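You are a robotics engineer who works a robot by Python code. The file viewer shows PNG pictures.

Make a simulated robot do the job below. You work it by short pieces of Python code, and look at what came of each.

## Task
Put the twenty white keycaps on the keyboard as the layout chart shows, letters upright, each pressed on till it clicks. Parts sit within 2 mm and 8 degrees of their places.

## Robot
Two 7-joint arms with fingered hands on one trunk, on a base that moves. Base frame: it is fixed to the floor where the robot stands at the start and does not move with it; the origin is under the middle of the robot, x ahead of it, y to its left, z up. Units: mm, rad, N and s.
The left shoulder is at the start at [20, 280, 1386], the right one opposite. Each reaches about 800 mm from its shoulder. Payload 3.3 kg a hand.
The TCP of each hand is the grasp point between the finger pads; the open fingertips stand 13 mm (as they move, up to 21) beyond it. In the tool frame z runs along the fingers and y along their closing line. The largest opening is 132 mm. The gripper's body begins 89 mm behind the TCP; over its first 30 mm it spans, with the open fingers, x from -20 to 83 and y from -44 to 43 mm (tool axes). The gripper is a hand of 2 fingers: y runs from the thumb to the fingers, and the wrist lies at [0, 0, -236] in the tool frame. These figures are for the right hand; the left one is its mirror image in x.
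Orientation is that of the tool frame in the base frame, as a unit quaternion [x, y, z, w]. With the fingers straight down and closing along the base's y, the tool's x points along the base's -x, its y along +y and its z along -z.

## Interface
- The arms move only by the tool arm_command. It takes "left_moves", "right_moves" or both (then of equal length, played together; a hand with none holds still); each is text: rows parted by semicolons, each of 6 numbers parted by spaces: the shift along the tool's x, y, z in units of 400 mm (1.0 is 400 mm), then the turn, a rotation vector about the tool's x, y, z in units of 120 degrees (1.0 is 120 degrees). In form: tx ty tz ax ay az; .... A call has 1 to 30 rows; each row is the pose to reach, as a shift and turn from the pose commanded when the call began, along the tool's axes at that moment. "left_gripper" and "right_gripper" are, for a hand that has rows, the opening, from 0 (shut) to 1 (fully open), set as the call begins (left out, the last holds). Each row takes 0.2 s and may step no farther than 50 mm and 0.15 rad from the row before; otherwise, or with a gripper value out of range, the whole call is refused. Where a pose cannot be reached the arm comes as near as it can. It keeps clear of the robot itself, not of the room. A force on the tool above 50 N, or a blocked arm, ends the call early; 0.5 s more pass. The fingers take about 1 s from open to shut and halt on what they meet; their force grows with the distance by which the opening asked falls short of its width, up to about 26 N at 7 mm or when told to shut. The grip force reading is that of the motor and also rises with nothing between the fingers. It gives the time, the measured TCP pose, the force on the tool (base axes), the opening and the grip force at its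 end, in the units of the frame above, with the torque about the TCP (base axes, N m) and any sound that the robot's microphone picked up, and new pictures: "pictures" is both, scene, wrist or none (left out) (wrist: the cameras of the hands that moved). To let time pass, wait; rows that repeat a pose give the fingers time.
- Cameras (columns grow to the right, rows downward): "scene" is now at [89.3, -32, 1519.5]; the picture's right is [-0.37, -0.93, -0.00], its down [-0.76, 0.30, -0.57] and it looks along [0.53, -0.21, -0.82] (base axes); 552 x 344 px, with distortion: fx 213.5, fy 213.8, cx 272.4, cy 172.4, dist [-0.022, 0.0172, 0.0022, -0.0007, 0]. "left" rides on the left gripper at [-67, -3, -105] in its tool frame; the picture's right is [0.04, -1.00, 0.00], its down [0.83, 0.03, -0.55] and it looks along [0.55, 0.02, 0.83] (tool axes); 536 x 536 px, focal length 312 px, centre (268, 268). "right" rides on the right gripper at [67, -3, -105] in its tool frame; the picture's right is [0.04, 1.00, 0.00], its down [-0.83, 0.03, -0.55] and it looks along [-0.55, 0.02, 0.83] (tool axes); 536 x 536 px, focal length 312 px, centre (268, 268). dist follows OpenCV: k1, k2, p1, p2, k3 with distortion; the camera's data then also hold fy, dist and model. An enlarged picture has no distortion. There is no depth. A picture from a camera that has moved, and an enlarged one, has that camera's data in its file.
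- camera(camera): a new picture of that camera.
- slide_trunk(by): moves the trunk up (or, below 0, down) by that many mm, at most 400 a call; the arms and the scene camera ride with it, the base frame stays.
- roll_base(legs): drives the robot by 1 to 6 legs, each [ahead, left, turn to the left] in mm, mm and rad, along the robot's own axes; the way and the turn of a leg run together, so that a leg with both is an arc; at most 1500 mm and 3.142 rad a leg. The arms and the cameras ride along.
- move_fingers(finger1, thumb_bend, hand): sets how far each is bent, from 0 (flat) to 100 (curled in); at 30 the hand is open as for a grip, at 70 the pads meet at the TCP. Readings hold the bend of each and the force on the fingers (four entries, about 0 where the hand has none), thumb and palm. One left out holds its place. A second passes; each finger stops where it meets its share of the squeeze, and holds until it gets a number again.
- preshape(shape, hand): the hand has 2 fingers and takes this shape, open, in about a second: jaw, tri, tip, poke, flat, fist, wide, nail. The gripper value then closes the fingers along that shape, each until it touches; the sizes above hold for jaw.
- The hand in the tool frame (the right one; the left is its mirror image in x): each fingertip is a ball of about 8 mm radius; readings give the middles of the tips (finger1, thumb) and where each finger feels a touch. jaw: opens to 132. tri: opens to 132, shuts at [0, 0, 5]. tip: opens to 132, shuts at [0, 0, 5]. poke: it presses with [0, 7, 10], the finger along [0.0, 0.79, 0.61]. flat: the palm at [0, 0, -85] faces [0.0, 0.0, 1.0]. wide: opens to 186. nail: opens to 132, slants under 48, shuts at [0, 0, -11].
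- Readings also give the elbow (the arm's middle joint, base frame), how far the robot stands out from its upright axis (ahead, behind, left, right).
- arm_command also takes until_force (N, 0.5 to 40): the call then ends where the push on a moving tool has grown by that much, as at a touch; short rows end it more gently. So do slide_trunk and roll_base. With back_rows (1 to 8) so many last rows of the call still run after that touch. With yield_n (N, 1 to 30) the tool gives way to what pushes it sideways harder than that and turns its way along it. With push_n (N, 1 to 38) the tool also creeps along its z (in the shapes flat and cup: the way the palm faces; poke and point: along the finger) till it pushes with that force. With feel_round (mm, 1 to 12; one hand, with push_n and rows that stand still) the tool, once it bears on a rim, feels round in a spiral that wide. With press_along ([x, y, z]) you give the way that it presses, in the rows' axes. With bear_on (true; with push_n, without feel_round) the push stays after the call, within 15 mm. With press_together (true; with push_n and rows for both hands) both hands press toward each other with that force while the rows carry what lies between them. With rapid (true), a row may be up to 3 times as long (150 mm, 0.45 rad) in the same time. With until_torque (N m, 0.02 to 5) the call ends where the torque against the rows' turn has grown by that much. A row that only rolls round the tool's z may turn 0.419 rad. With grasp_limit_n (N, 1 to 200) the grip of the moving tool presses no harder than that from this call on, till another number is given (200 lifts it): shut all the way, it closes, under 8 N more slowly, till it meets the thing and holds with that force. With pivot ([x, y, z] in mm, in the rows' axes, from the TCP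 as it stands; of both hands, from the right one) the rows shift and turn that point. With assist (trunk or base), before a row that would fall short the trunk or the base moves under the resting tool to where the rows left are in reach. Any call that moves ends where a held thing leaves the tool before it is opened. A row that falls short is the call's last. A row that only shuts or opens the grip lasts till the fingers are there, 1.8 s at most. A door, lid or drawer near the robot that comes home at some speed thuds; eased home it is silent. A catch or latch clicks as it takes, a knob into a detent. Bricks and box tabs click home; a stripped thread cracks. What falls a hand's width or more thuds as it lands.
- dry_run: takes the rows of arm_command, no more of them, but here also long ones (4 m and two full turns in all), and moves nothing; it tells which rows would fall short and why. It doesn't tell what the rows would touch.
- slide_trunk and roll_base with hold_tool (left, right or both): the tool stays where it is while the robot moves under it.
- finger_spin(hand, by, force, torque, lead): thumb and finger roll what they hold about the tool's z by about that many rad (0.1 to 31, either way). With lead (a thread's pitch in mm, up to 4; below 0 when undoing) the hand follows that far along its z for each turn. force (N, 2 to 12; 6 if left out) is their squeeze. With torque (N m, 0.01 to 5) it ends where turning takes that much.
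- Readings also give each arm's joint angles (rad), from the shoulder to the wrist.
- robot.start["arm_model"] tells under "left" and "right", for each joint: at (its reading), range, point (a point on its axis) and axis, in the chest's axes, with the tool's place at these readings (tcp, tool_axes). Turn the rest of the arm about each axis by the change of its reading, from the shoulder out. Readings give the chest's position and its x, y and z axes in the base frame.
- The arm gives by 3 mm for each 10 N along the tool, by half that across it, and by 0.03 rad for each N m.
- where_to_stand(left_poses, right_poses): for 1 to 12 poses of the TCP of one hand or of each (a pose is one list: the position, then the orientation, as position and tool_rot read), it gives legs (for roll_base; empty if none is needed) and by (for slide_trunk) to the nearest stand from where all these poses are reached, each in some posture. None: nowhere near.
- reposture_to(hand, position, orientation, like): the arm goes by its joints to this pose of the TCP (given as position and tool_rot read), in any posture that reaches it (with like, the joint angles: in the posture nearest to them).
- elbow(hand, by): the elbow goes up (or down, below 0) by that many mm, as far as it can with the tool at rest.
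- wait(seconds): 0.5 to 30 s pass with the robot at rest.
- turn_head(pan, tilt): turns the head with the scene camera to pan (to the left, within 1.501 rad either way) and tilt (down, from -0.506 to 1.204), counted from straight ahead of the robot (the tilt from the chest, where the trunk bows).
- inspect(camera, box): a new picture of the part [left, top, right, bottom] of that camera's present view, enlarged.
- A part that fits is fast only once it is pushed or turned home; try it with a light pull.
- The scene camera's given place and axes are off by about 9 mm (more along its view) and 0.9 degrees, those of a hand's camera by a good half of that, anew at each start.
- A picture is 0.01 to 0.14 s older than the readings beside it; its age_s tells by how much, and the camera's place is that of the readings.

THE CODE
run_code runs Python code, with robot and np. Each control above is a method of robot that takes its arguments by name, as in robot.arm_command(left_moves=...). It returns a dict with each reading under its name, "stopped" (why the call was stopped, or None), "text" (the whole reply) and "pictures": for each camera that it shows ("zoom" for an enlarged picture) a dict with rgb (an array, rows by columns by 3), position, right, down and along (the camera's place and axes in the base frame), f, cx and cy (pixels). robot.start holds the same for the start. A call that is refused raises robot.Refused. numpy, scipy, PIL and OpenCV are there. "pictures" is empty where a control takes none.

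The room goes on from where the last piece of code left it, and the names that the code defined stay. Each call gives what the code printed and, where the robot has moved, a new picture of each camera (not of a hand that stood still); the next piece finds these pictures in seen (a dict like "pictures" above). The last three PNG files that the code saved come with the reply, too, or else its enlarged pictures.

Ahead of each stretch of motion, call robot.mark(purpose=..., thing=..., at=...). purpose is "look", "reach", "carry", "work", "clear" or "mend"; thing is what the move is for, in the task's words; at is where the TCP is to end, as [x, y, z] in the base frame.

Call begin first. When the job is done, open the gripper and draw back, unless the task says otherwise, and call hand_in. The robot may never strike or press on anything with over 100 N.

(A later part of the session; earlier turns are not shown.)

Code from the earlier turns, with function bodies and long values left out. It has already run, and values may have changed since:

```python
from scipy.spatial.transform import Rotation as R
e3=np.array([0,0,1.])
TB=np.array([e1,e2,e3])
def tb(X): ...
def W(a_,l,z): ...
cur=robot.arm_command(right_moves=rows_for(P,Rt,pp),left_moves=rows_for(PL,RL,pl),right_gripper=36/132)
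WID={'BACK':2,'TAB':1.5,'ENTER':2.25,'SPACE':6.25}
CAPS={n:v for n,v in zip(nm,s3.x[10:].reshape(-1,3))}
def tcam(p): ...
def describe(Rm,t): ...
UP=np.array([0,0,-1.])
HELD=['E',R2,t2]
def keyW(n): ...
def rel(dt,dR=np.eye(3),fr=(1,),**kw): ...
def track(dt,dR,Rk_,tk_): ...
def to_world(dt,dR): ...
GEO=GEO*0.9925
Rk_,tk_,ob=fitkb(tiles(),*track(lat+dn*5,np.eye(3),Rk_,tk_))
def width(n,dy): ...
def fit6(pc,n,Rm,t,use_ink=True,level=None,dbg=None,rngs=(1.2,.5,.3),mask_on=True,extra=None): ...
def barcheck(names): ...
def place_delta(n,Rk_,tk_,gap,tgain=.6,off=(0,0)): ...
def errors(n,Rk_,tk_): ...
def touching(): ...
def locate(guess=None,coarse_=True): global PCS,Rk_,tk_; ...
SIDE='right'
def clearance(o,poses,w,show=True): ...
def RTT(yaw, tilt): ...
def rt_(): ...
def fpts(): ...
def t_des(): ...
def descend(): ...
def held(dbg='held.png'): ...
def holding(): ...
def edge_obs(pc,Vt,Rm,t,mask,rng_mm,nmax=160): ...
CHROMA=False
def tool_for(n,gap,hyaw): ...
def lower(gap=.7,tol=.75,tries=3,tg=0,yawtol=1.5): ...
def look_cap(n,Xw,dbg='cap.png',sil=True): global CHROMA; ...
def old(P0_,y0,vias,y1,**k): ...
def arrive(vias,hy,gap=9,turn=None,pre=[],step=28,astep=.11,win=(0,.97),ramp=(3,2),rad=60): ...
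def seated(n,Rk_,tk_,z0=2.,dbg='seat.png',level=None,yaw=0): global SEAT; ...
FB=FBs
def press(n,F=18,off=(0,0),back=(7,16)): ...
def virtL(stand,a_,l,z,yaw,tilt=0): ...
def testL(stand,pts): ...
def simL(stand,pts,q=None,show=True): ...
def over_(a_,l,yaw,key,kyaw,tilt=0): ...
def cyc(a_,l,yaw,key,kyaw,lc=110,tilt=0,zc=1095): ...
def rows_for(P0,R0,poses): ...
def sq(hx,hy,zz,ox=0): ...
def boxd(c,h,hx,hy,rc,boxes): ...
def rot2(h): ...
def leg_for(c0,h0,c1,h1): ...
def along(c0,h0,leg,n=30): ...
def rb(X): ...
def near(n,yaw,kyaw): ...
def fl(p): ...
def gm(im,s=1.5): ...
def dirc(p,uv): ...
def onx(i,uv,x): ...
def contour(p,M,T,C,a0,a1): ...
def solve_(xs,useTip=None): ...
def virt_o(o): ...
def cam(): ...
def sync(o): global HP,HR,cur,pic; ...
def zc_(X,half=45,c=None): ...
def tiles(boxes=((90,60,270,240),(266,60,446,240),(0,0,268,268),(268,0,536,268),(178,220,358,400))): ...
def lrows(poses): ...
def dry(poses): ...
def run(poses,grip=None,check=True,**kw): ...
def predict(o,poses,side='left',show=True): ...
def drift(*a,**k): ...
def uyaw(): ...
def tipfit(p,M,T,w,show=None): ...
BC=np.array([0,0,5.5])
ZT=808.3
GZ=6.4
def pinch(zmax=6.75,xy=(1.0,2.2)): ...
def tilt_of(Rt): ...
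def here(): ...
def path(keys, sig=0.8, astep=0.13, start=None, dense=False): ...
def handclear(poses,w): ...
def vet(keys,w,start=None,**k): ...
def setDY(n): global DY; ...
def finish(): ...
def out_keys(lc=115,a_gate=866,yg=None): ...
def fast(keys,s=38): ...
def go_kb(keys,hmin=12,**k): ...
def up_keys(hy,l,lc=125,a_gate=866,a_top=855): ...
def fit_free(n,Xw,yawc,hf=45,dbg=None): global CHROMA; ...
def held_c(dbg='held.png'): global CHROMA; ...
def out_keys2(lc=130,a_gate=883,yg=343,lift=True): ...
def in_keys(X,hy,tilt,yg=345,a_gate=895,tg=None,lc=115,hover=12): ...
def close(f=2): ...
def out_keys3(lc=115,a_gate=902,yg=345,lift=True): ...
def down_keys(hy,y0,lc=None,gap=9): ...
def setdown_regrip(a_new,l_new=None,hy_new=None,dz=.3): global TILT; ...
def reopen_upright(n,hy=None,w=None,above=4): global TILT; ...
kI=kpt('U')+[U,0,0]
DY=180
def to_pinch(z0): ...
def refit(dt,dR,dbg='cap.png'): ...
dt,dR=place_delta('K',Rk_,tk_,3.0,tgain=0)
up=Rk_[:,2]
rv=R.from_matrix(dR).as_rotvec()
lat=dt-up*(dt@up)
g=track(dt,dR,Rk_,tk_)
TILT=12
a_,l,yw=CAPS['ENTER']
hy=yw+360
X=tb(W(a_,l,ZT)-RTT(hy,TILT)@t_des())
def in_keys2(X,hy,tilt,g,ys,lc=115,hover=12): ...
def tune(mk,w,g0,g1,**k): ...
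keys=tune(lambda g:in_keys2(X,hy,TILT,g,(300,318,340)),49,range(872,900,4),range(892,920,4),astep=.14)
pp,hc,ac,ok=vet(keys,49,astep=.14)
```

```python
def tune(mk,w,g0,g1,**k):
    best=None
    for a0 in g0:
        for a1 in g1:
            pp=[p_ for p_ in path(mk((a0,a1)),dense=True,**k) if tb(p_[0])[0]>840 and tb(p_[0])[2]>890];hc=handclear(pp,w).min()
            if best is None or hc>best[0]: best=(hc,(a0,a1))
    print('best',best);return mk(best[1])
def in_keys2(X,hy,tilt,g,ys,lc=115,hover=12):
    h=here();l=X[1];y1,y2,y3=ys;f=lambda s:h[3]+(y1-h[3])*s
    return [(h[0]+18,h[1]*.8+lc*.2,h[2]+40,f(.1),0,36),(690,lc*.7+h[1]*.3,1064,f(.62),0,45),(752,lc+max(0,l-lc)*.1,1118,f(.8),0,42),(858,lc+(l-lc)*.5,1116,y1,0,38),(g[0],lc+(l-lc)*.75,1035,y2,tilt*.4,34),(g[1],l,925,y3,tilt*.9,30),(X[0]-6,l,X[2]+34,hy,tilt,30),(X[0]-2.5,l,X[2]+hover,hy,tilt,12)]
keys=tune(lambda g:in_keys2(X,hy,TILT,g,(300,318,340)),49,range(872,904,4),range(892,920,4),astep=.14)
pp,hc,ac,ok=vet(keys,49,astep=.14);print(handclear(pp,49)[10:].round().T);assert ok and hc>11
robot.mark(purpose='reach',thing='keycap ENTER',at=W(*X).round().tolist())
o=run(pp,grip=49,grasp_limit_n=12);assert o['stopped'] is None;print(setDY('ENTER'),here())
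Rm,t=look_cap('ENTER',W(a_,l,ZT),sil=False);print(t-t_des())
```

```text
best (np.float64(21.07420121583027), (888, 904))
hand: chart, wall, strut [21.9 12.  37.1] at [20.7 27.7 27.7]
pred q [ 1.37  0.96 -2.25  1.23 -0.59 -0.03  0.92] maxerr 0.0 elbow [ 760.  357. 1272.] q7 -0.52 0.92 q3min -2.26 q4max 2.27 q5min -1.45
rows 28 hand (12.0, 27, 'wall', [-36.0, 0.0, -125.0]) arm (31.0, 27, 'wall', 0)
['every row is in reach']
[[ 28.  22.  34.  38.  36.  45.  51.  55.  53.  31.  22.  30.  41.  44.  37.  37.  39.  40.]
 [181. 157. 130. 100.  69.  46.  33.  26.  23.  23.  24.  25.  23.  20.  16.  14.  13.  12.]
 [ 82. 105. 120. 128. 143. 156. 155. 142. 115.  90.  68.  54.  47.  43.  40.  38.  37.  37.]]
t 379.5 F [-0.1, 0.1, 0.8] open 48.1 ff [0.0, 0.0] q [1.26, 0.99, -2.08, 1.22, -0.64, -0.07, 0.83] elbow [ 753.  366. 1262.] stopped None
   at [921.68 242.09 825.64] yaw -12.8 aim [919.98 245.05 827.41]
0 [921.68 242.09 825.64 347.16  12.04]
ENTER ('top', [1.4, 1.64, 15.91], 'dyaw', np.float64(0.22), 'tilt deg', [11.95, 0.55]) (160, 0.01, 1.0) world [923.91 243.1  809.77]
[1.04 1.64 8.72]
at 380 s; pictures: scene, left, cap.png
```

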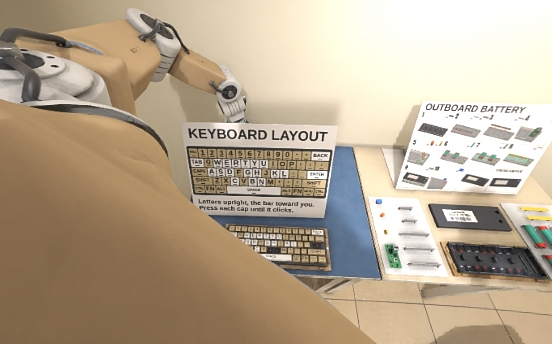

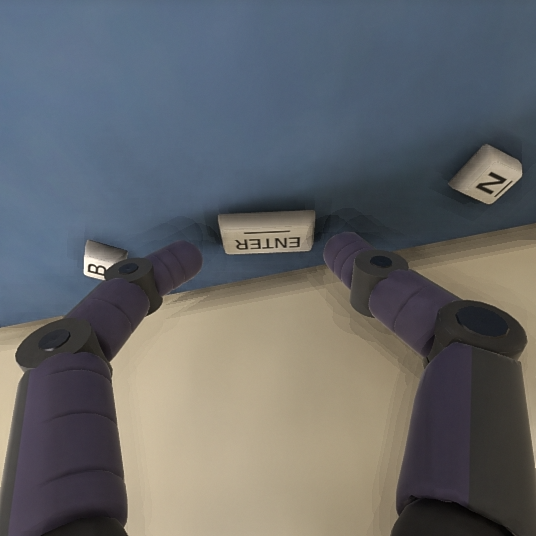

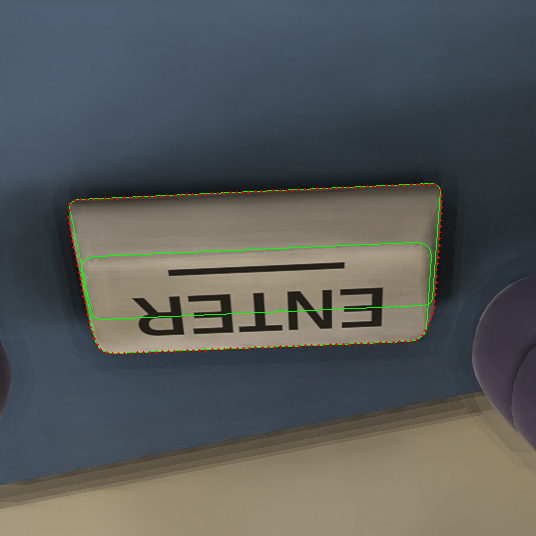

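```python
def pinch(zmax=6.7,xy=(1.2,2.2),f=1.6):
    n=HELD[0];e=descend()
    for k in range(2):
        if (e[2]+GZ<=zmax or touching()) and abs(e[0])<xy[0] and abs(e[1])<xy[1]: break
        d=e.copy()
        if touching(): d[2]=min(d[2],0)-.2
        rel(rt_().T@d*.9,np.eye(3),(1,));Rm,t=look_cap(n,HP+HR@t_des(),sil=False);e=rt_()@(t-t_des());print('   off',e)
    print('ff',cur['right_finger forces']);close(f);print('holding',holding(),cur['left_touch'],cur['left_fingertips'])
pinch(zmax=6.9,xy=(1.8,2.4))
```

```text
t 380.2 F [0.4, 0.0, 0.4] open 48.1 ff [0.0, 0.0] q [1.24, 0.97, -2.08, 1.18, -0.63, -0.06, 0.84] elbow [ 757.  360. 1255.] stopped None
ENTER ('top', [-0.68, 1.13, 7.75], 'dyaw', np.float64(-0.17), 'tilt deg', [11.71, 0.06]) (160, 0.002, 1.0) world [924.01 244.29 808.68]
   off the wanted pinch [-1.14  1.13  0.33]
ff [0.0, 0.0, 0.1, 0.0, 0.0, 0.0]
t 381.4 F [-0.3, 0.2, -0.4] open 33.5 ff [1.5, 1.6] q [1.24, 0.97, -2.08, 1.18, -0.63, -0.06, 0.84] elbow [ 757.  360. 1255.] stopped None
held(c) ('top', [-1.03, -1.5, 7.59], 'dyaw', np.float64(0.65), 'tilt deg', [-0.14, 0.12]) (129, 0.002, 1.0)
holding True [[-0.6, 20.7, 8.4], [-0.5, -16.9, 7.9]] [[0.3, 27.3, 5.2], [0.4, -24.1, 5.9]]
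at 381 s; pictures: scene, left, cap.png, held.png
```

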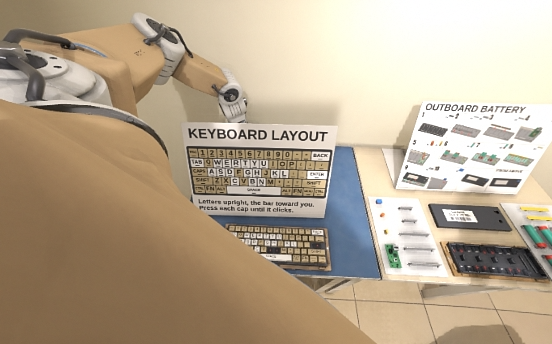

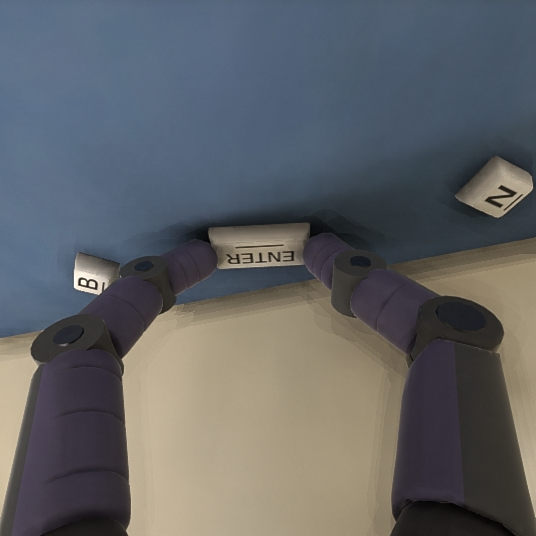

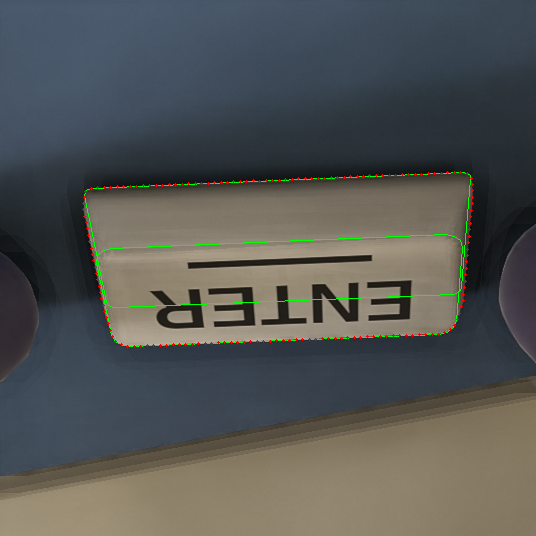

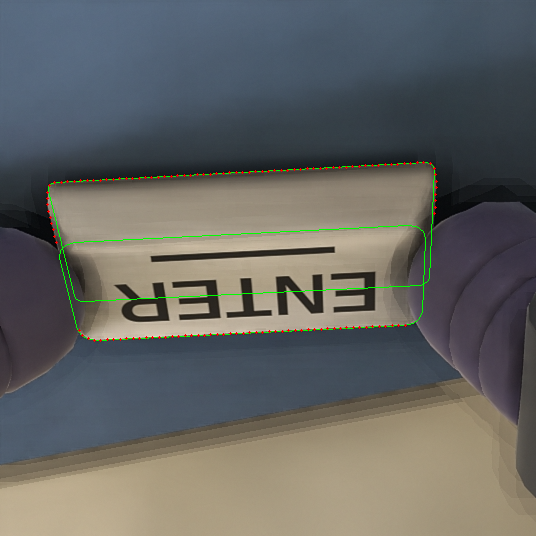

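```python
def draw_out(a_new,l_new=None,t_end=3,dyaw=0,lift=5,w=12):
    n=HELD[0];h=here();l_new=h[1] if l_new is None else l_new;zc=h[2]+9*np.sin(np.radians(h[4]-t_end))+.3
    m=lambda s:(h[0]+(a_new-h[0])*s,h[1]+(l_new-h[1])*s)
    keys=[(*m(.12),h[2]+lift,h[3],h[4],7),(*m(.9),h[2]+lift,h[3]+dyaw,t_end,13),(*m(1),zc,h[3]+dyaw,t_end,5)]
    pp,hc,ac,ok=vet(keys,w,sig=.5);assert ok and hc>5 and ac>10
    robot.mark(purpose='carry',thing='keycap '+n,at=W(a_new,l_new,zc).round().tolist())
    o=run(pp);held_c();cw=tb(HP+HR@(HELD[2]-HELD[1][:,2]*GEO[2]));print('cap base at',cw,holding())
    A=TB@HR@HELD[1];CAPS[n]=np.array([cw[0],cw[1],np.degrees(np.arctan2(A[1,0],A[0,0]))+90]);print(CAPS[n])
draw_out(880,w=36)
```

```text
hand: chart, wall, strut [36.1 10.6 22.7] at [5.7 0.  5.7]
pred q [ 1.26  0.93 -2.08  1.17 -0.77  0.05  0.86] maxerr 0.1 elbow [ 758.  351. 1259.] q7 0.84 0.86 q3min -2.08 q4max 1.19 q5min -0.77
rows 6 hand (12.6, 0, 'wall', [-36.0, 0.0, -125.0]) arm (31.1, 0, 'wall', 0)
['every row is in reach']
t 382.8 F [-0.7, -0.1, 0.0] open 33.8 ff [1.5, 1.4] q [1.26, 0.96, -2.06, 1.2, -0.77, 0.03, 0.86] elbow [ 757.  357. 1264.] stopped None
   at [880.63 243.78 818.31] yaw -12.4 aim [880.   243.46 817.85]
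held(c) ('top', [-0.97, -1.51, 7.63], 'dyaw', np.float64(0.65), 'tilt deg', [-0.44, 0.14]) (130, 0.001, 1.0)
cap base at [880.11 242.42 802.52] True
[880.11 242.42 -11.81]
at 383 s; pictures: scene, left, held.png
```

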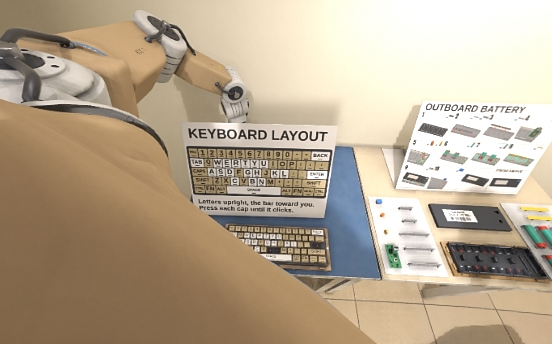

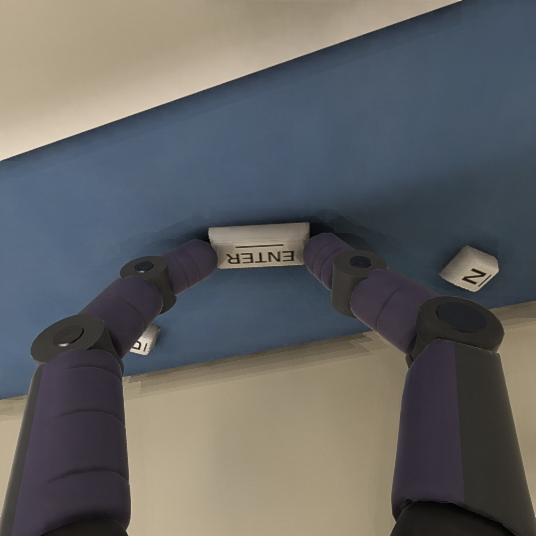

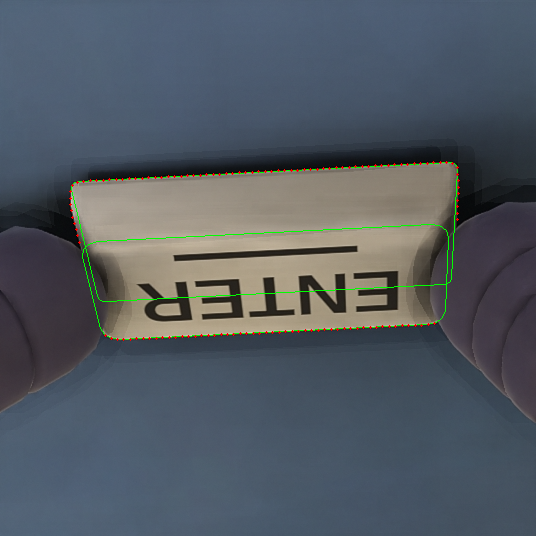

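```python
Rm,t=reopen_upright('ENTER',above=3.5)
pinch(zmax=6.6)
```

```text
pred q [ 1.26  0.89 -2.07  1.08 -0.81  0.14  0.84] maxerr 0.1 elbow [ 758.  338. 1255.] q7 0.84 0.86 q3min -2.07 q4max 1.18 q5min -0.81
rows 3 hand (20.9, 2, 'wall', [0.0, 0.0, -236.0]) arm (22.9, 2, 'wall', 0)
t 384.4 F [0.2, 0.2, 0.3] open 47.7 ff [0.0, 0.1] q [1.26, 0.91, -2.07, 1.11, -0.81, 0.12, 0.85] elbow [ 758.  340. 1260.] stopped None
   at [880.21 241.49 816.98] yaw -11.7 aim [880.11 242.42 818.2 ]
DY 0
ENTER ('top', [0.8, 1.15, 9.1], 'dyaw', np.float64(-0.05), 'tilt deg', [0.08, -0.16]) (160, 0.002, 1.0) world [879.67 242.79 807.89]
t 385.1 F [0.6, 0.2, 0.9] open 47.7 ff [0.7, 0.0] q [1.25, 0.91, -2.06, 1.11, -0.8, 0.12, 0.85] elbow [ 754.  343. 1252.] stopped None
ENTER ('top', [-0.68, -0.31, 6.3], 'dyaw', np.float64(-0.08), 'tilt deg', [0.07, -0.18]) (160, 0.005, 1.0) world [879.45 244.21 808.87]
   off the wanted pinch [-0.68 -0.31 -0.1 ]
ff [0.7, 0.0, 0.1, 0.1, 0.0, 0.1]
t 386.3 F [0.4, -0.4, 0.3] open 33.9 ff [1.4, 1.5] q [1.25, 0.91, -2.06, 1.11, -0.81, 0.12, 0.85] elbow [ 760.  341. 1258.] stopped None
held(c) ('top', [-0.34, -0.36, 7.62], 'dyaw', np.float64(0.02), 'tilt deg', [0.05, -0.15]) (126, 0.003, 1.0)
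holding True [[0.4, 18.9, 7.9], [-0.1, -19.3, 7.3]] [[0.0, 26.3, 4.9], [-0.9, -25.4, 4.8]]
at 386 s; pictures: scene, left, cap.png, held.png
```

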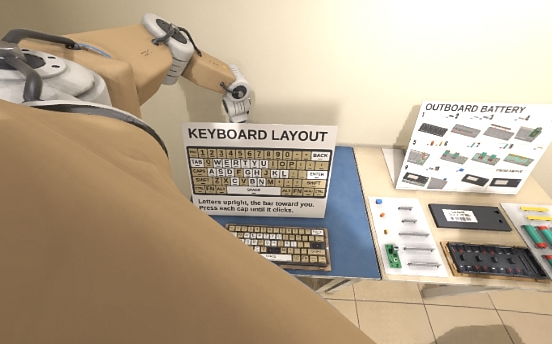

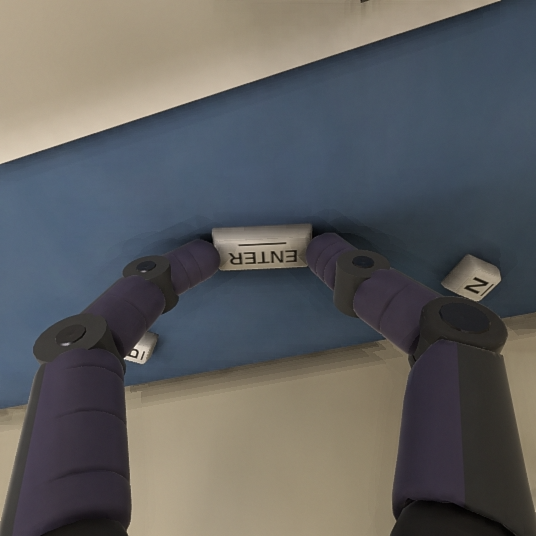

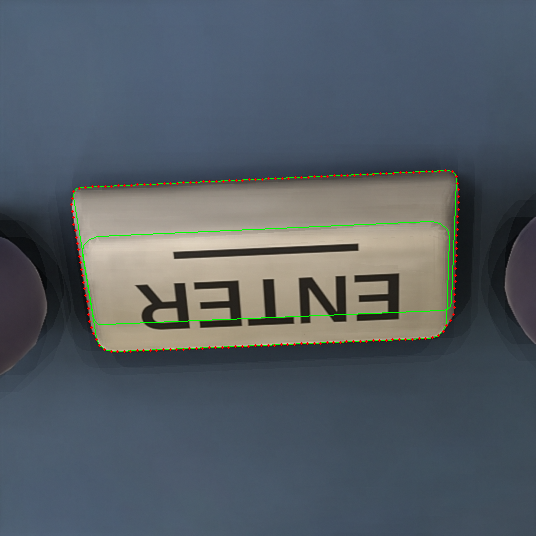

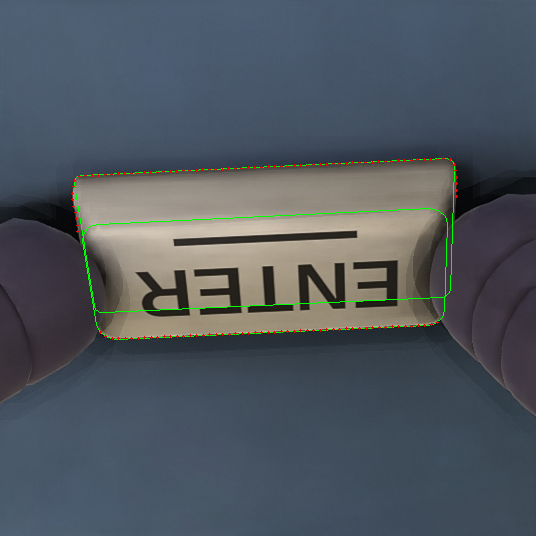

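```python
def close(f=1.6):
    n=HELD[0];ff=cur[SIDE+'_finger forces'];m=ff[0]+ff[4];up=HR.T@e3*(0 if m<1.5 else float(np.clip(.25*(m-.8),0,1.1)))
    rel(up,np.eye(3),(1,1),grip=0,grasp_limit_n=f)
    for k in range(3):
        ff=cur[SIDE+'_finger forces']
        if cur[SIDE+'_opening']<width(n,DY)-4 and min(ff[0],ff[4])>.6: break
        rel(HR.T@e3*(.4 if k>0 and max(ff[0],ff[4])>1.0 else 0),np.eye(3),(1,1))
    held_c()
robot.mark(purpose='mend',thing='keycap ENTER',at=(HP-[0,0,1.2]).round().tolist())
rel(np.array([0,0,1.15]),np.eye(3),(0,1),grip=46,grasp_limit_n=12)
Rm,t=look_cap('ENTER',HP+HR@t_des(),sil=False);print(t-t_des(),cur['right_finger forces'])
if t[2]<6.7: close(1.6);print(holding(),cur['left_touch'],cur['left_fingertips'])
```

```text
t 387.9 F [-0.2, -0.3, 1.7] open 45.0 ff [1.4, 0.1] q [1.25, 0.9, -2.06, 1.1, -0.8, 0.13, 0.84] elbow [ 755.  344. 1257.] stopped None
ENTER ('top', [-0.62, -0.72, 6.33], 'dyaw', np.float64(0.05), 'tilt deg', [-0.12, 0.06]) (160, 0.004, 1.0) world [880.85 242.68 808.34]
[-0.62 -0.72 -0.07] [1.4, 0.1, 0.0, 0.1, 0.1, 0.0]
t 388.9 F [-0.5, 0.4, -1.0] open 34.2 ff [1.5, 1.5] q [1.25, 0.91, -2.06, 1.09, -0.81, 0.13, 0.84] elbow [ 755.  344. 1257.] stopped None
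held(c) ('top', [-0.76, -1.07, 6.57], 'dyaw', np.float64(0.02), 'tilt deg', [-0.17, 0.41]) (129, 0.005, 1.0)
True [[-0.2, 19.8, 6.7], [0.0, -17.8, 6.7]] [[0.0, 27.2, 6.1], [0.2, -24.9, 5.1]]
at 389 s; pictures: scene, cap.png, held.png
```

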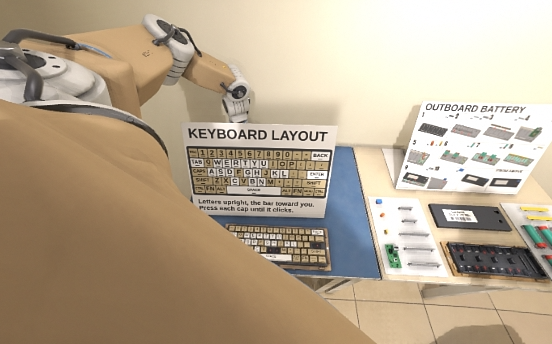

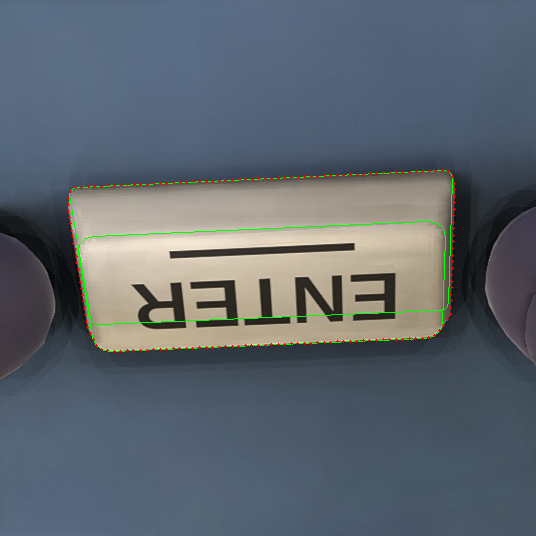

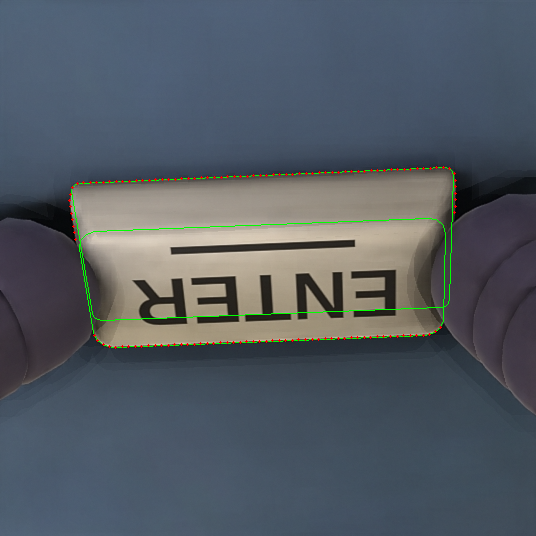

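```python
def go_kb(keys,hmin=12,**k):
    n=HELD[0];pp,hc,ac,ok=vet(keys,cur['left_opening'],**k);assert ok and hc>hmin and ac>10
    robot.mark(purpose='carry',thing='keycap '+n,at=(keyW(n)+[0,0,FB]).round().tolist())
    o=run(pp);assert o['stopped'] is None and holding()
    print('kb',tb(locate()));held();return errors(HELD[0],Rk_,tk_)
keys=out_keys2(lc=100,yg=345)+fast(down_keys(360,345,lc=100))
go_kb(keys,13)
```

```text
hand: chart, wall, strut [15.1 17.  28.3] at [6. 6. 0.]
pred q [ 1.38  0.   -2.08  1.63 -1.08 -0.22  2.37] maxerr 0.1 elbow [ 668.  102. 1262.] q7 0.84 2.39 q3min -2.13 q4max 2.03 q5min -1.45
rows 27 hand (15.6, 5, 'chart', [68.0, 0.0, -108.0]) arm (19.1, 6, 'wall', 0)
['every row is in reach']
t 395.2 F [-0.4, -0.1, -0.3] open 34.5 ff [1.3, 1.3] q [1.41, -0.01, -2.12, 1.67, -1.05, -0.22, 2.42] elbow [ 668.  101. 1268.] stopped None
   at [533.74 -12.35 858.17] yaw -0.2 aim [536.43 -12.98 859.2 ]
bars 14 rms mm 0.014
kb [574.85 250.68 834.06]
held ('top', [-0.95, -1.21, 6.53], 'dyaw', np.float64(0.11), 'tilt deg', [0.39, 0.42]) (132, 0.017, 0.98)
cap base off stem [-0.11 -2.23  9.15] yaw -0.17 tilt [0.64 0.57] finger gaps [9.52 9.3 ]
at 395 s; pictures: scene, left, held.png
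```

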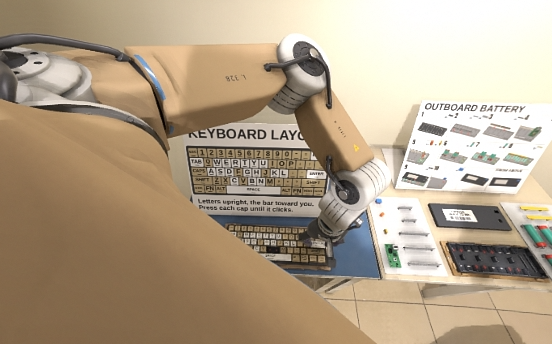

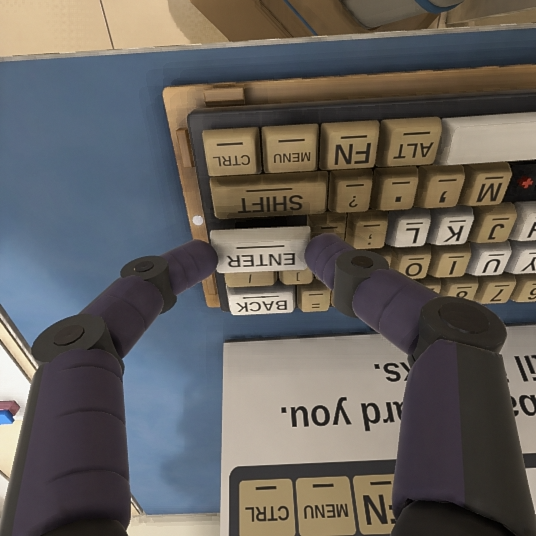

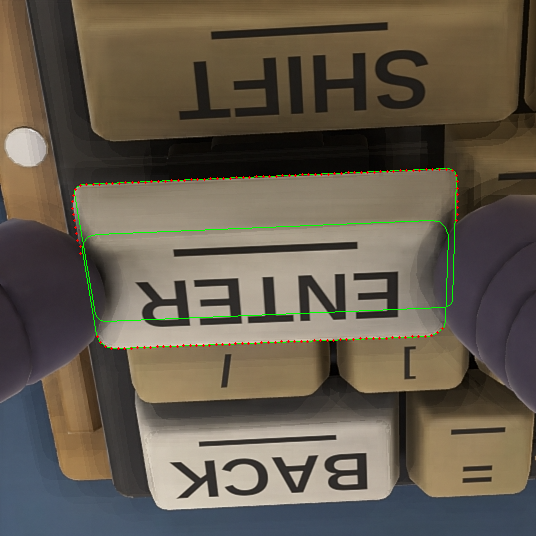

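```python
barcheck(['K','L','BACK','Y','U']);finish()
```

```text
bar K [-0.   -0.02 -0.15] slope [-0.65  0.51]
 bar L [-0.01 -0.02 -0.49] slope [-0.5   0.51]
 bar BACK [ 0.03 -0.01  0.2 ] slope [0.06 0.81]
 bar Y not seen
 bar U [ 0.04 -0.04  0.01] slope [-0.84  0.66]
cap base off stem [-0.11 -2.23  9.15] yaw -0.17 tilt [0.64 0.57] finger gaps [9.52 9.3 ]
t 396.1 F [0.2, -0.5, -0.4] open 34.5 ff [1.2, 1.3] q [1.39, -0.01, -2.13, 1.64, -1.03, -0.23, 2.39] elbow [ 664.  100. 1262.] stopped None
bars 14 rms mm 0.087
   asked [ 0.11  2.22 -8.6 ] got [-0.35  2.9  -8.29]
held ('top', [-0.94, -1.21, 6.5], 'dyaw', np.float64(0.11), 'tilt deg', [0.42, 0.41]) (131, 0.02, 0.98)
cap base off stem [-0.47  0.66  0.89] yaw -0.16 tilt [0.67 0.59] finger gaps [1.24 0.99]
aligned True
t 397.6 F [-0.5, 0.7, 0.5] open 47.4 ff [0.1, 0.1] q [1.4, -0.01, -2.12, 1.65, -1.04, -0.22, 2.4] elbow [ 665.   99. 1265.] stopped None
bars 16 rms mm 0.017
ENTER top off place [0.03 0.27 0.7 ] yaw 0.63 tilt [ 0.12 -0.19] (160, 0.043, 0.75)
 bar ENTER not seen
tips over key [-1.4   0.1   4.14] mid 0.3
t 400.9 F [0.2, -0.4, -0.6] open 0.0 ff [0.0, 0.1] q [1.41, 0.0, -2.1, 1.68, -1.07, -0.22, 2.41] elbow [ 669.  101. 1270.] stopped None
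   > a touch in row 10; it went on from row 14
   > heard: snap
bars 14 rms mm 0.014
['E', 'R', 'BACK', 'C', 'A', 'TAB', 'W', 'S', 'G', 'SPACE', 'H', 'L', 'U', 'T', 'D', 'Y', 'K', 'ENTER']
at 401 s; pictures: scene, left, held.png, seat.png
```

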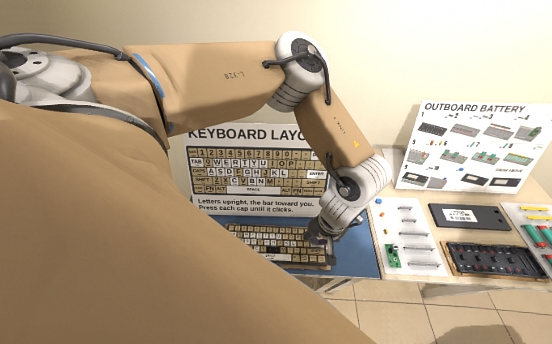

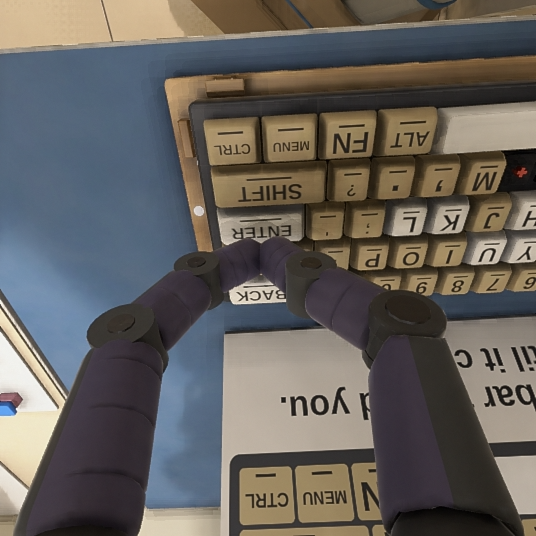

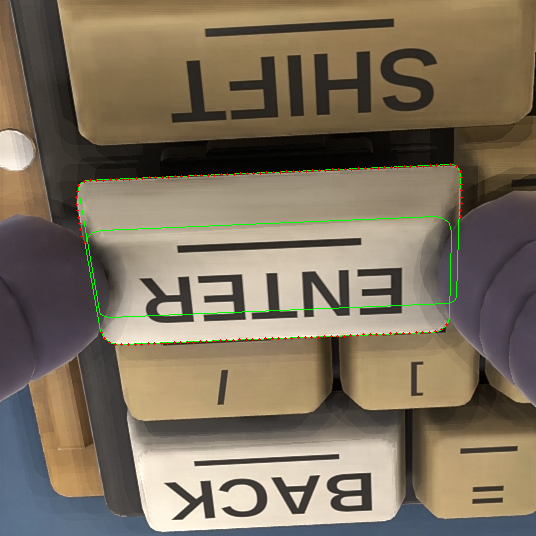

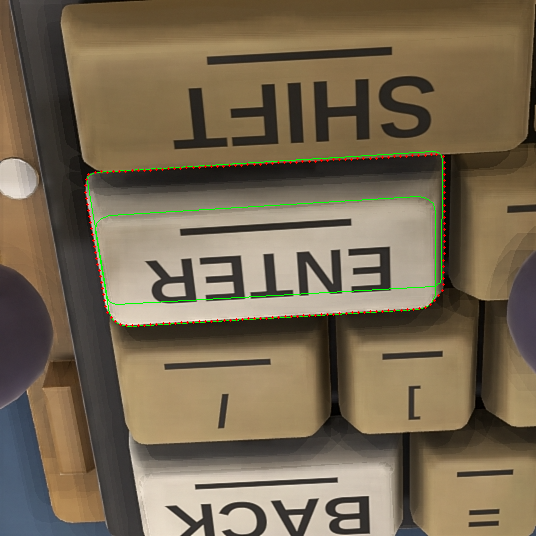

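```python
print(CAPS['B'],CAPS['N']);barcheck(['ENTER'])
CAPS['B']=np.array([919.5,163.,-129.5]);CAPS['N']=np.array([921.,331.,-128.1])
for n in 'BN':
    a_,l,yw=CAPS[n]
    for dl in (8,12,16,20):
        r_=[]
        for TILT in (10,12,14):
            hy=yw+450+dl;X=tb(W(a_,l,ZT)-RTT(hy,TILT)@t_des());r_.append(handclear([(W(*X),RTT(hy,TILT))],26)[0].round(1).tolist())
        print(n,dl,r_)
```

```text
[ 919.04  162.13 -129.54] [ 921.36  331.44 -128.11]
 bar ENTER not seen
B 8 [[52.7, 2.8, 83.0], [46.1, 4.3, 79.4], [39.7, 5.8, 76.0]]
B 12 [[51.3, 5.7, 85.8], [44.4, 7.3, 82.4], [37.8, 8.9, 79.2]]
B 16 [[50.1, 8.8, 89.1], [43.0, 10.4, 86.1], [36.1, 12.1, 83.1]]
B 20 [[49.0, 9.4, 93.1], [41.7, 13.6, 90.3], [34.7, 15.2, 87.6]]
N 8 [[53.7, 2.3, 75.4], [47.0, 3.9, 73.9], [40.5, 5.4, 72.3]]
N 12 [[52.3, 5.3, 69.9], [45.4, 6.9, 68.8], [38.6, 8.5, 67.8]]
N 16 [[51.2, 8.1, 64.2], [44.0, 10.0, 62.7], [37.0, 11.7, 61.5]]
N 20 [[50.2, 7.8, 58.6], [42.8, 12.3, 56.8], [35.7, 14.7, 55.3]]
at 401 s; pictures: none, as the robot has not moved
```

```python
def reach_askew(n,dl=16,tilt=12,ys=None):
    global TILT,DY
    TILT=tilt;a_,l,yw=CAPS[n];hy=yw+450+dl;DY=270-dl;X=tb(W(a_,l,ZT)-RTT(hy,TILT)@t_des())
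    keys=tune(lambda g:in_keys2(X,hy,TILT,g,ys or (hy+6,hy+2,hy),lc=100 if l<200 else 120),27,range(880,908,4),range(892,920,4))
    pp,hc,ac,ok=vet(keys,27);assert ok and hc>11 and ac>12
    robot.mark(purpose='reach',thing='keycap '+n,at=W(*X).round().tolist())
    o=run(pp,grip=27,grasp_limit_n=12);assert o['stopped'] is None;print(here())
    Rm,t=look_cap(n,W(a_,l,ZT),sil=False);print(t-t_des())
reach_askew('B')
```

```text
best (np.float64(20.5210049448757), (896, 904))
hand: chart, wall, strut [21.2 12.9 67. ] at [16.7 23.7  7. ]
pred q [ 1.38  0.74 -2.31  1.12 -0.58  0.04  0.88] maxerr 0.1 elbow [ 761.  295. 1268.] q7 0.88 2.41 q3min -2.31 q4max 2.07 q5min -1.39
rows 24 hand (12.9, 23, 'wall', [-5.0, 46.0, -46.0]) arm (28.8, 14, 'wall', 0)
['every row is in reach']
t 406.7 F [0.2, -0.1, -0.3] open 26.6 ff [0.0, 0.0] q [1.31, 0.8, -2.11, 1.14, -0.67, -0.04, 0.78] elbow [ 760.  310. 1257.] stopped None
   at [913.42 164.32 826.66] yaw -23.2 aim [915.95 163.46 827.41]
[913.42 164.32 826.66 336.85  11.81]
B ('top', [-1.27, 1.58, 18.07], 'dyaw', np.float64(253.27), 'tilt deg', [11.72, 0.21]) (160, 0.016, 0.99) world [918.56 163.77 809.23]
[-1.63  1.58 10.87]
at 407 s; pictures: scene, left, cap.png
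```

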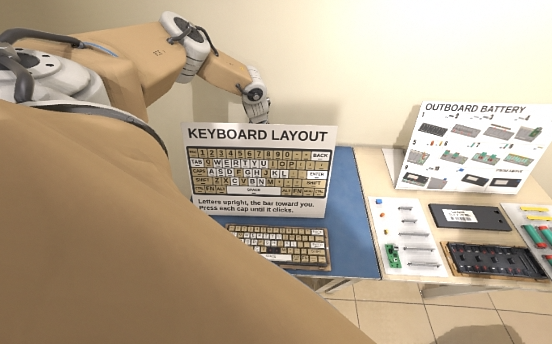

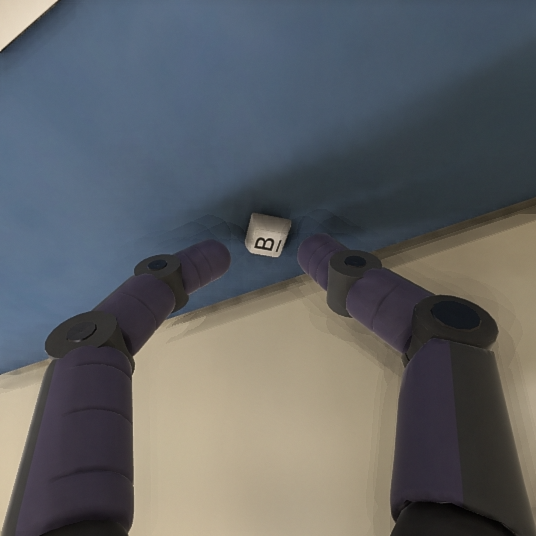

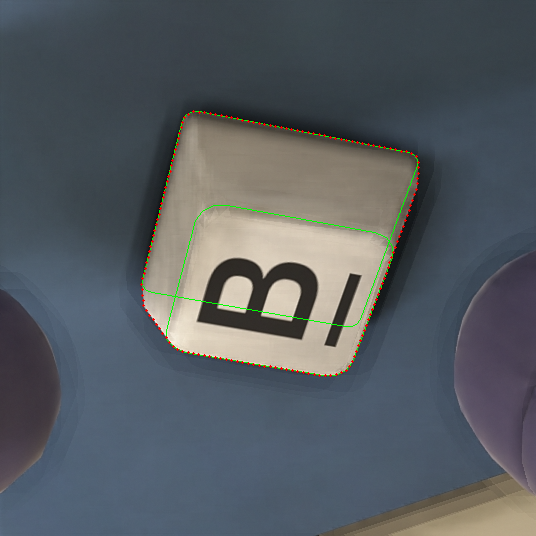

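```python
def held_c(dbg='held.png'):
    global CHROMA
    n=HELD[0];hf={1:45,1.5:55,2:65,2.25:70}.get(WID.get(n,1),165);up=rt_().T@UP
    p=zc_(HP+HR@(HELD[2]+[0,0,3]),hf);CHROMA=True;best=None
    try:
        for dy in ((0,) if DY%90==0 else (0,5,10,16,-5)):
            R2,t2,q=fit6(tcam(p),n,HELD[1]@R.from_rotvec([0,0,np.radians(dy)]).as_matrix(),HELD[2],level=(up,.05),rngs=(1.8,1.,.5,.3))
            sc=q[0]*q[2]-300*q[1]
            if best is None or sc>best[0]: best=(sc,R2,t2)
        R2,t2,q=fit6(tcam(p),n,best[1],best[2],dbg=dbg,level=(up,.05),rngs=(.3,))
    finally: CHROMA=False
    print('held(c)',describe(rt_()@R2,BC+rt_()@(t2-BC)),q);HELD[1:]=[R2,t2]
pinch(zmax=6.8,xy=(1.3,2.0))
```

```text
t 407.5 F [0.7, 0.8, 0.5] open 26.6 ff [0.0, 0.1] q [1.28, 0.78, -2.12, 1.08, -0.64, -0.02, 0.76] elbow [ 758.  307. 1252.] stopped None
B ('top', [-0.15, 0.05, 7.68], 'dyaw', np.float64(253.79), 'tilt deg', [12.08, 0.08]) (160, 0.012, 0.99) world [919.87 163.44 808.84]
   off the wanted pinch [-0.6   0.05  0.37]
ff [0.0, 0.0, 0.1, 0.1, 0.1, 0.1]
t 408.7 F [0.9, -0.4, -0.8] open 10.1 ff [1.5, 1.8] q [1.28, 0.78, -2.11, 1.08, -0.64, -0.02, 0.76] elbow [ 758.  307. 1255.] stopped None
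held(c) ('top', [-0.31, -0.43, 8.0], 'dyaw', np.float64(260.11), 'tilt deg', [-0.03, 0.05]) (102, 0.013, 1.0)
holding True [[0.3, 8.6, 8.0], [-2.3, -7.2, 8.4]] [[0.4, 12.5, 4.6], [0.7, -13.4, 5.7]]
at 409 s; pictures: scene, left, cap.png, held.png
```

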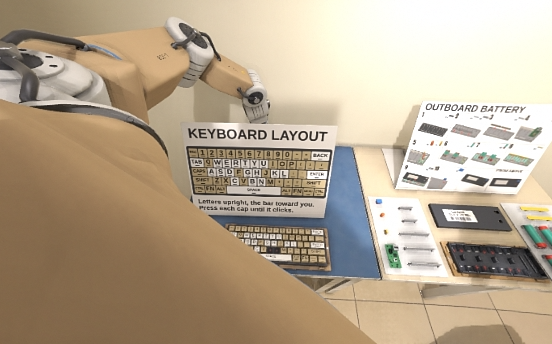

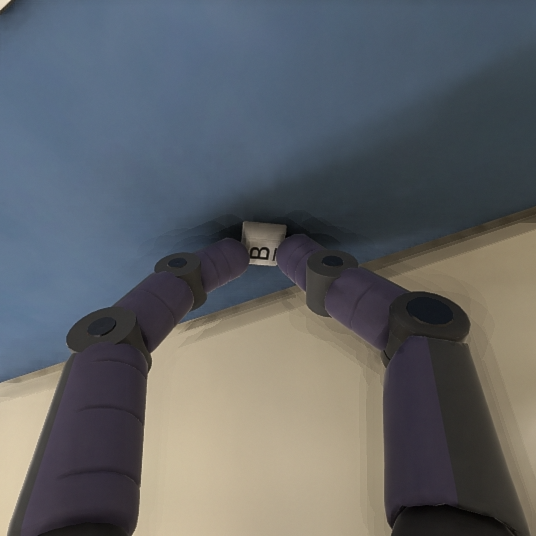

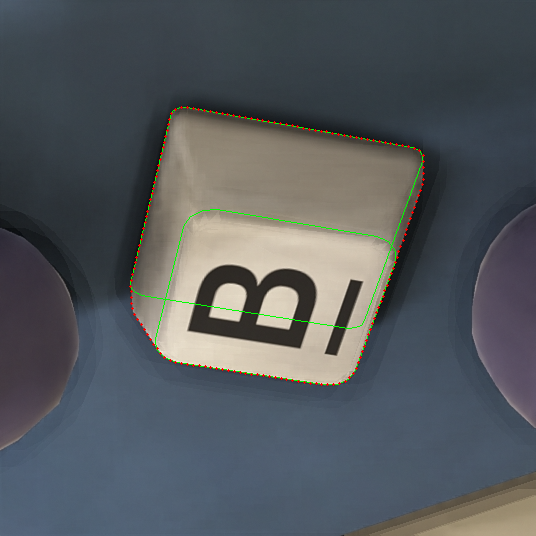

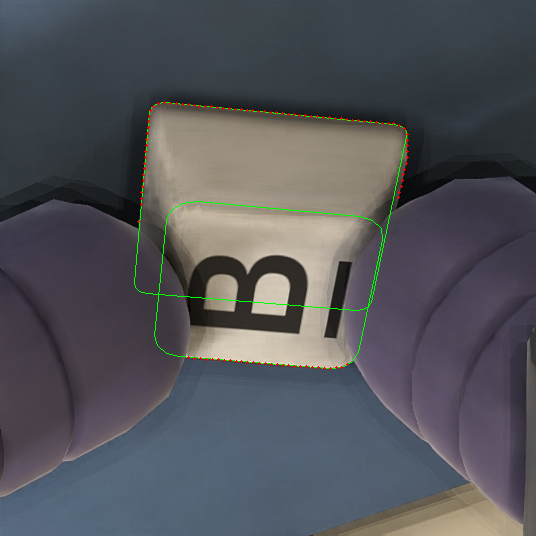

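```python
draw_out(868,t_end=3,dyaw=14,lift=3.5)
```

```text
hand: chart, wall, strut [24.1 11.8 83.9] at [6.7 0.  1. ]
pred q [ 1.27  0.73 -2.04  1.08 -0.85  0.04  1.02] maxerr 0.1 elbow [ 757.  292. 1249.] q7 0.77 1.02 q3min -2.11 q4max 1.09 q5min -0.85
rows 7 hand (14.2, 0, 'wall', [-5.0, 45.0, -46.0]) arm (23.4, 6, 'chart', 1)
['every row is in reach']
t 410.5 F [0.2, 0.2, -0.4] open 9.6 ff [1.4, 1.4] q [1.27, 0.74, -2.02, 1.1, -0.86, 0.02, 1.02] elbow [ 754.  294. 1248.] stopped None
   at [867.81 163.54 817.79] yaw -9.5 aim [868.   164.11 818.31]
held(c) ('top', [-0.5, -0.48, 8.5], 'dyaw', np.float64(261.94), 'tilt deg', [-8.68, -0.82]) (100, 0.014, 1.0)
cap base at [867.92 163.03 801.13] True
[867.92 163.03 252.58]
at 411 s; pictures: scene, left, held.png
```

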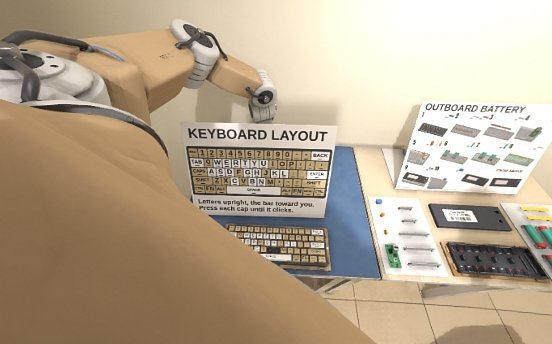

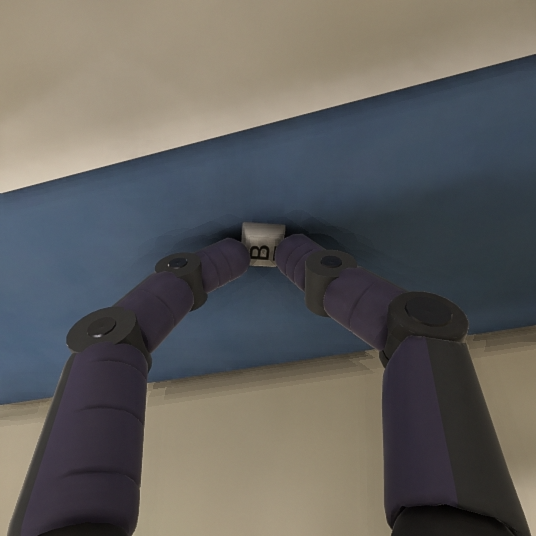

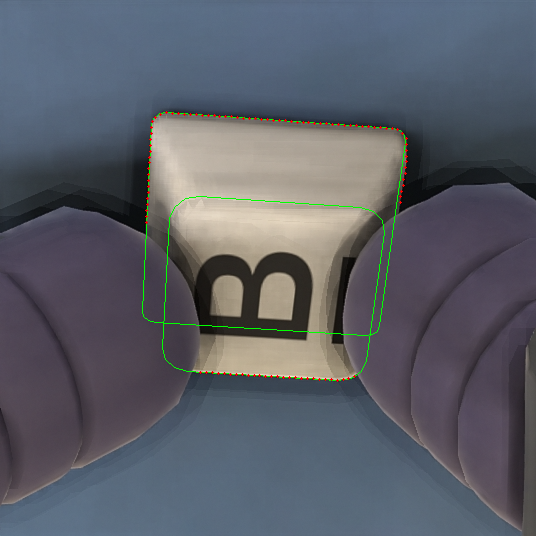

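```python
def regrip_turn(n):
    global TILT
    TILT=0;a_,l,yw=CAPS[n];h=here();hy=yw%360
    pp=[(HP+[0,0,.5],HR)]+path([(a_,l,h[2]+11,h[3]-6,1,7),(a_,l,ZT+GZ+15,h[3]-25,0,10),(a_,l,ZT+GZ+12,hy,0,10)],sig=.5,astep=.142,start=h+[0,0,1,0,0])
    c=clearance(cur,pp,25);assert c[0]>8 and c[1]>8
    robot.mark(purpose='reach',thing='keycap '+n,at=W(a_,l,ZT+GZ).round().tolist())
    run(pp,grip=25,grasp_limit_n=12);print('DY',setDY(n));return look_cap(n,W(a_,l,ZT))
Rm,t=regrip_turn('B')
pinch(zmax=6.6)
```

```text
pred q [ 1.46  0.61 -2.52  1.11 -0.59  0.3  -0.42] maxerr 0.2 elbow [ 760.  260. 1280.] q7 -0.42 1.02 q3min -2.52 q4max 1.11 q5min -0.87
rows 15 hand (24.8, 0, 'chart', [0.0, 0.0, -236.0]) arm (23.9, 0, 'chart', 1)
t 414.5 F [-0.5, -0.1, 0.2] open 23.2 ff [0.0, 0.0] q [1.36, 0.71, -2.2, 1.09, -0.79, 0.17, -0.62] elbow [ 757.  281. 1265.] stopped None
   at [869.68 163.49 825.93] yaw -107.7 aim [867.92 163.03 826.7 ]
DY 0
B ('top', [-0.7, -1.87, 17.83], 'dyaw', np.float64(-0.57), 'tilt deg', [-0.14, -0.26]) (160, 0.02, 1.0) world [867.77 163.4  808.09]
t 415.4 F [-0.2, 0.1, 1.4] open 23.6 ff [0.5, 1.0] q [1.33, 0.69, -2.21, 1.05, -0.77, 0.18, -0.63] elbow [ 755.  280. 1255.] stopped None
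B ('top', [0.4, 0.53, 6.51], 'dyaw', np.float64(-0.05), 'tilt deg', [-0.11, -0.29]) (160, 0.027, 1.0) world [867.99 163.59 808.56]
   off the wanted pinch [0.4  0.53 0.11]
ff [0.5, 0.1, 0.1, 0.0, 1.0, 0.0]
t 416.9 F [-0.3, -0.2, 4.0] open 12.1 ff [3.8, 2.0] q [1.32, 0.68, -2.2, 1.04, -0.77, 0.19, -0.63] elbow [ 754.  277. 1256.] stopped None
held(c) ('top', [0.84, 0.28, 5.99], 'dyaw', np.float64(-0.24), 'tilt deg', [0.03, 0.17]) (107, 0.009, 1.0)
holding True [[-1.0, 9.9, 12.2], [-0.5, -10.3, 9.2]] [[-0.5, 13.9, 5.1], [-0.1, -13.7, 3.6]]
at 417 s; pictures: scene, left, cap.png, held.png
```

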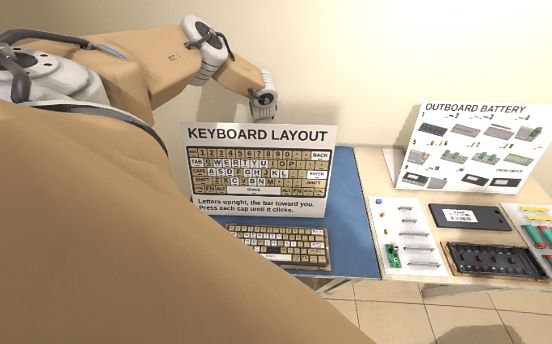

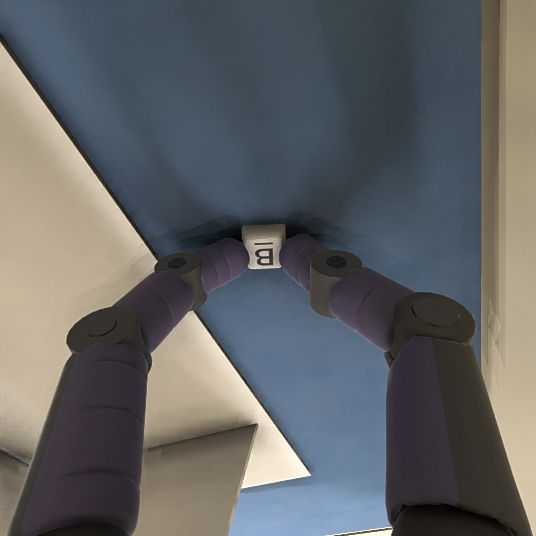

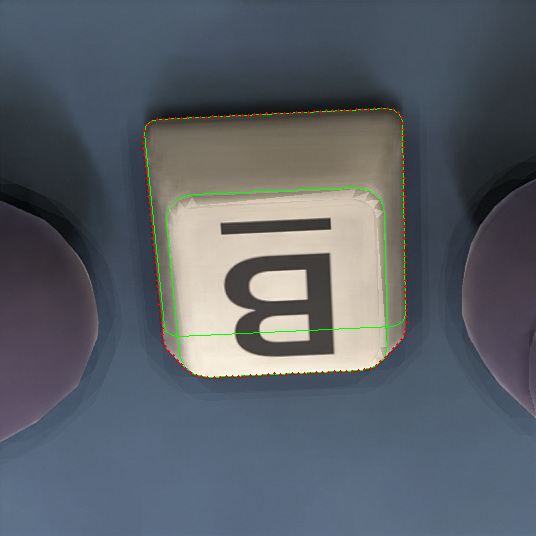

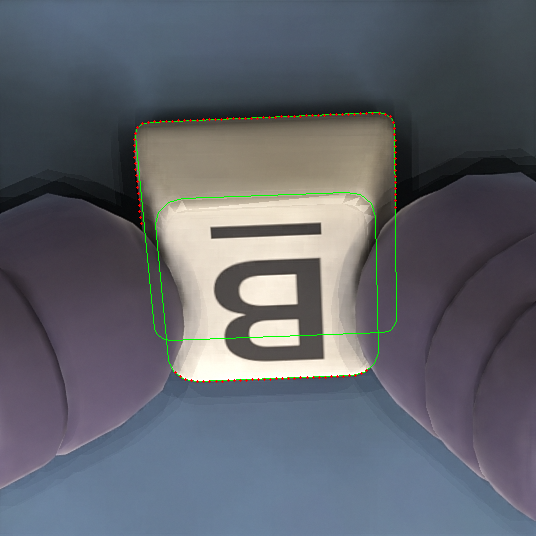

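```python
robot.mark(purpose='carry',thing='keycap B',at=(keyW('B')+[0,0,FB]).round().tolist())
o=run([(HP+[0,0,d],HR) for d in (2,6,14)],check=False);held_c();print(holding(),cur['left_fingertips'],cur['left_touch'])
```

```text
t 417.9 F [-0.4, -0.6, 0.1] open 12.0 ff [1.2, 1.2] q [1.37, 0.72, -2.2, 1.11, -0.8, 0.17, -0.63] elbow [ 760.  286. 1264.] stopped None
held(c) ('top', [0.83, 0.24, 6.38], 'dyaw', np.float64(0.03), 'tilt deg', [0.07, 1.31]) (109, 0.01, 1.0)
True [[-0.5, 13.9, 5.1], [0.0, -15.9, 3.6]] [[0.2, 7.4, 7.3], [0.4, -7.6, 7.2]]
at 418 s; pictures: scene, left, held.png
```

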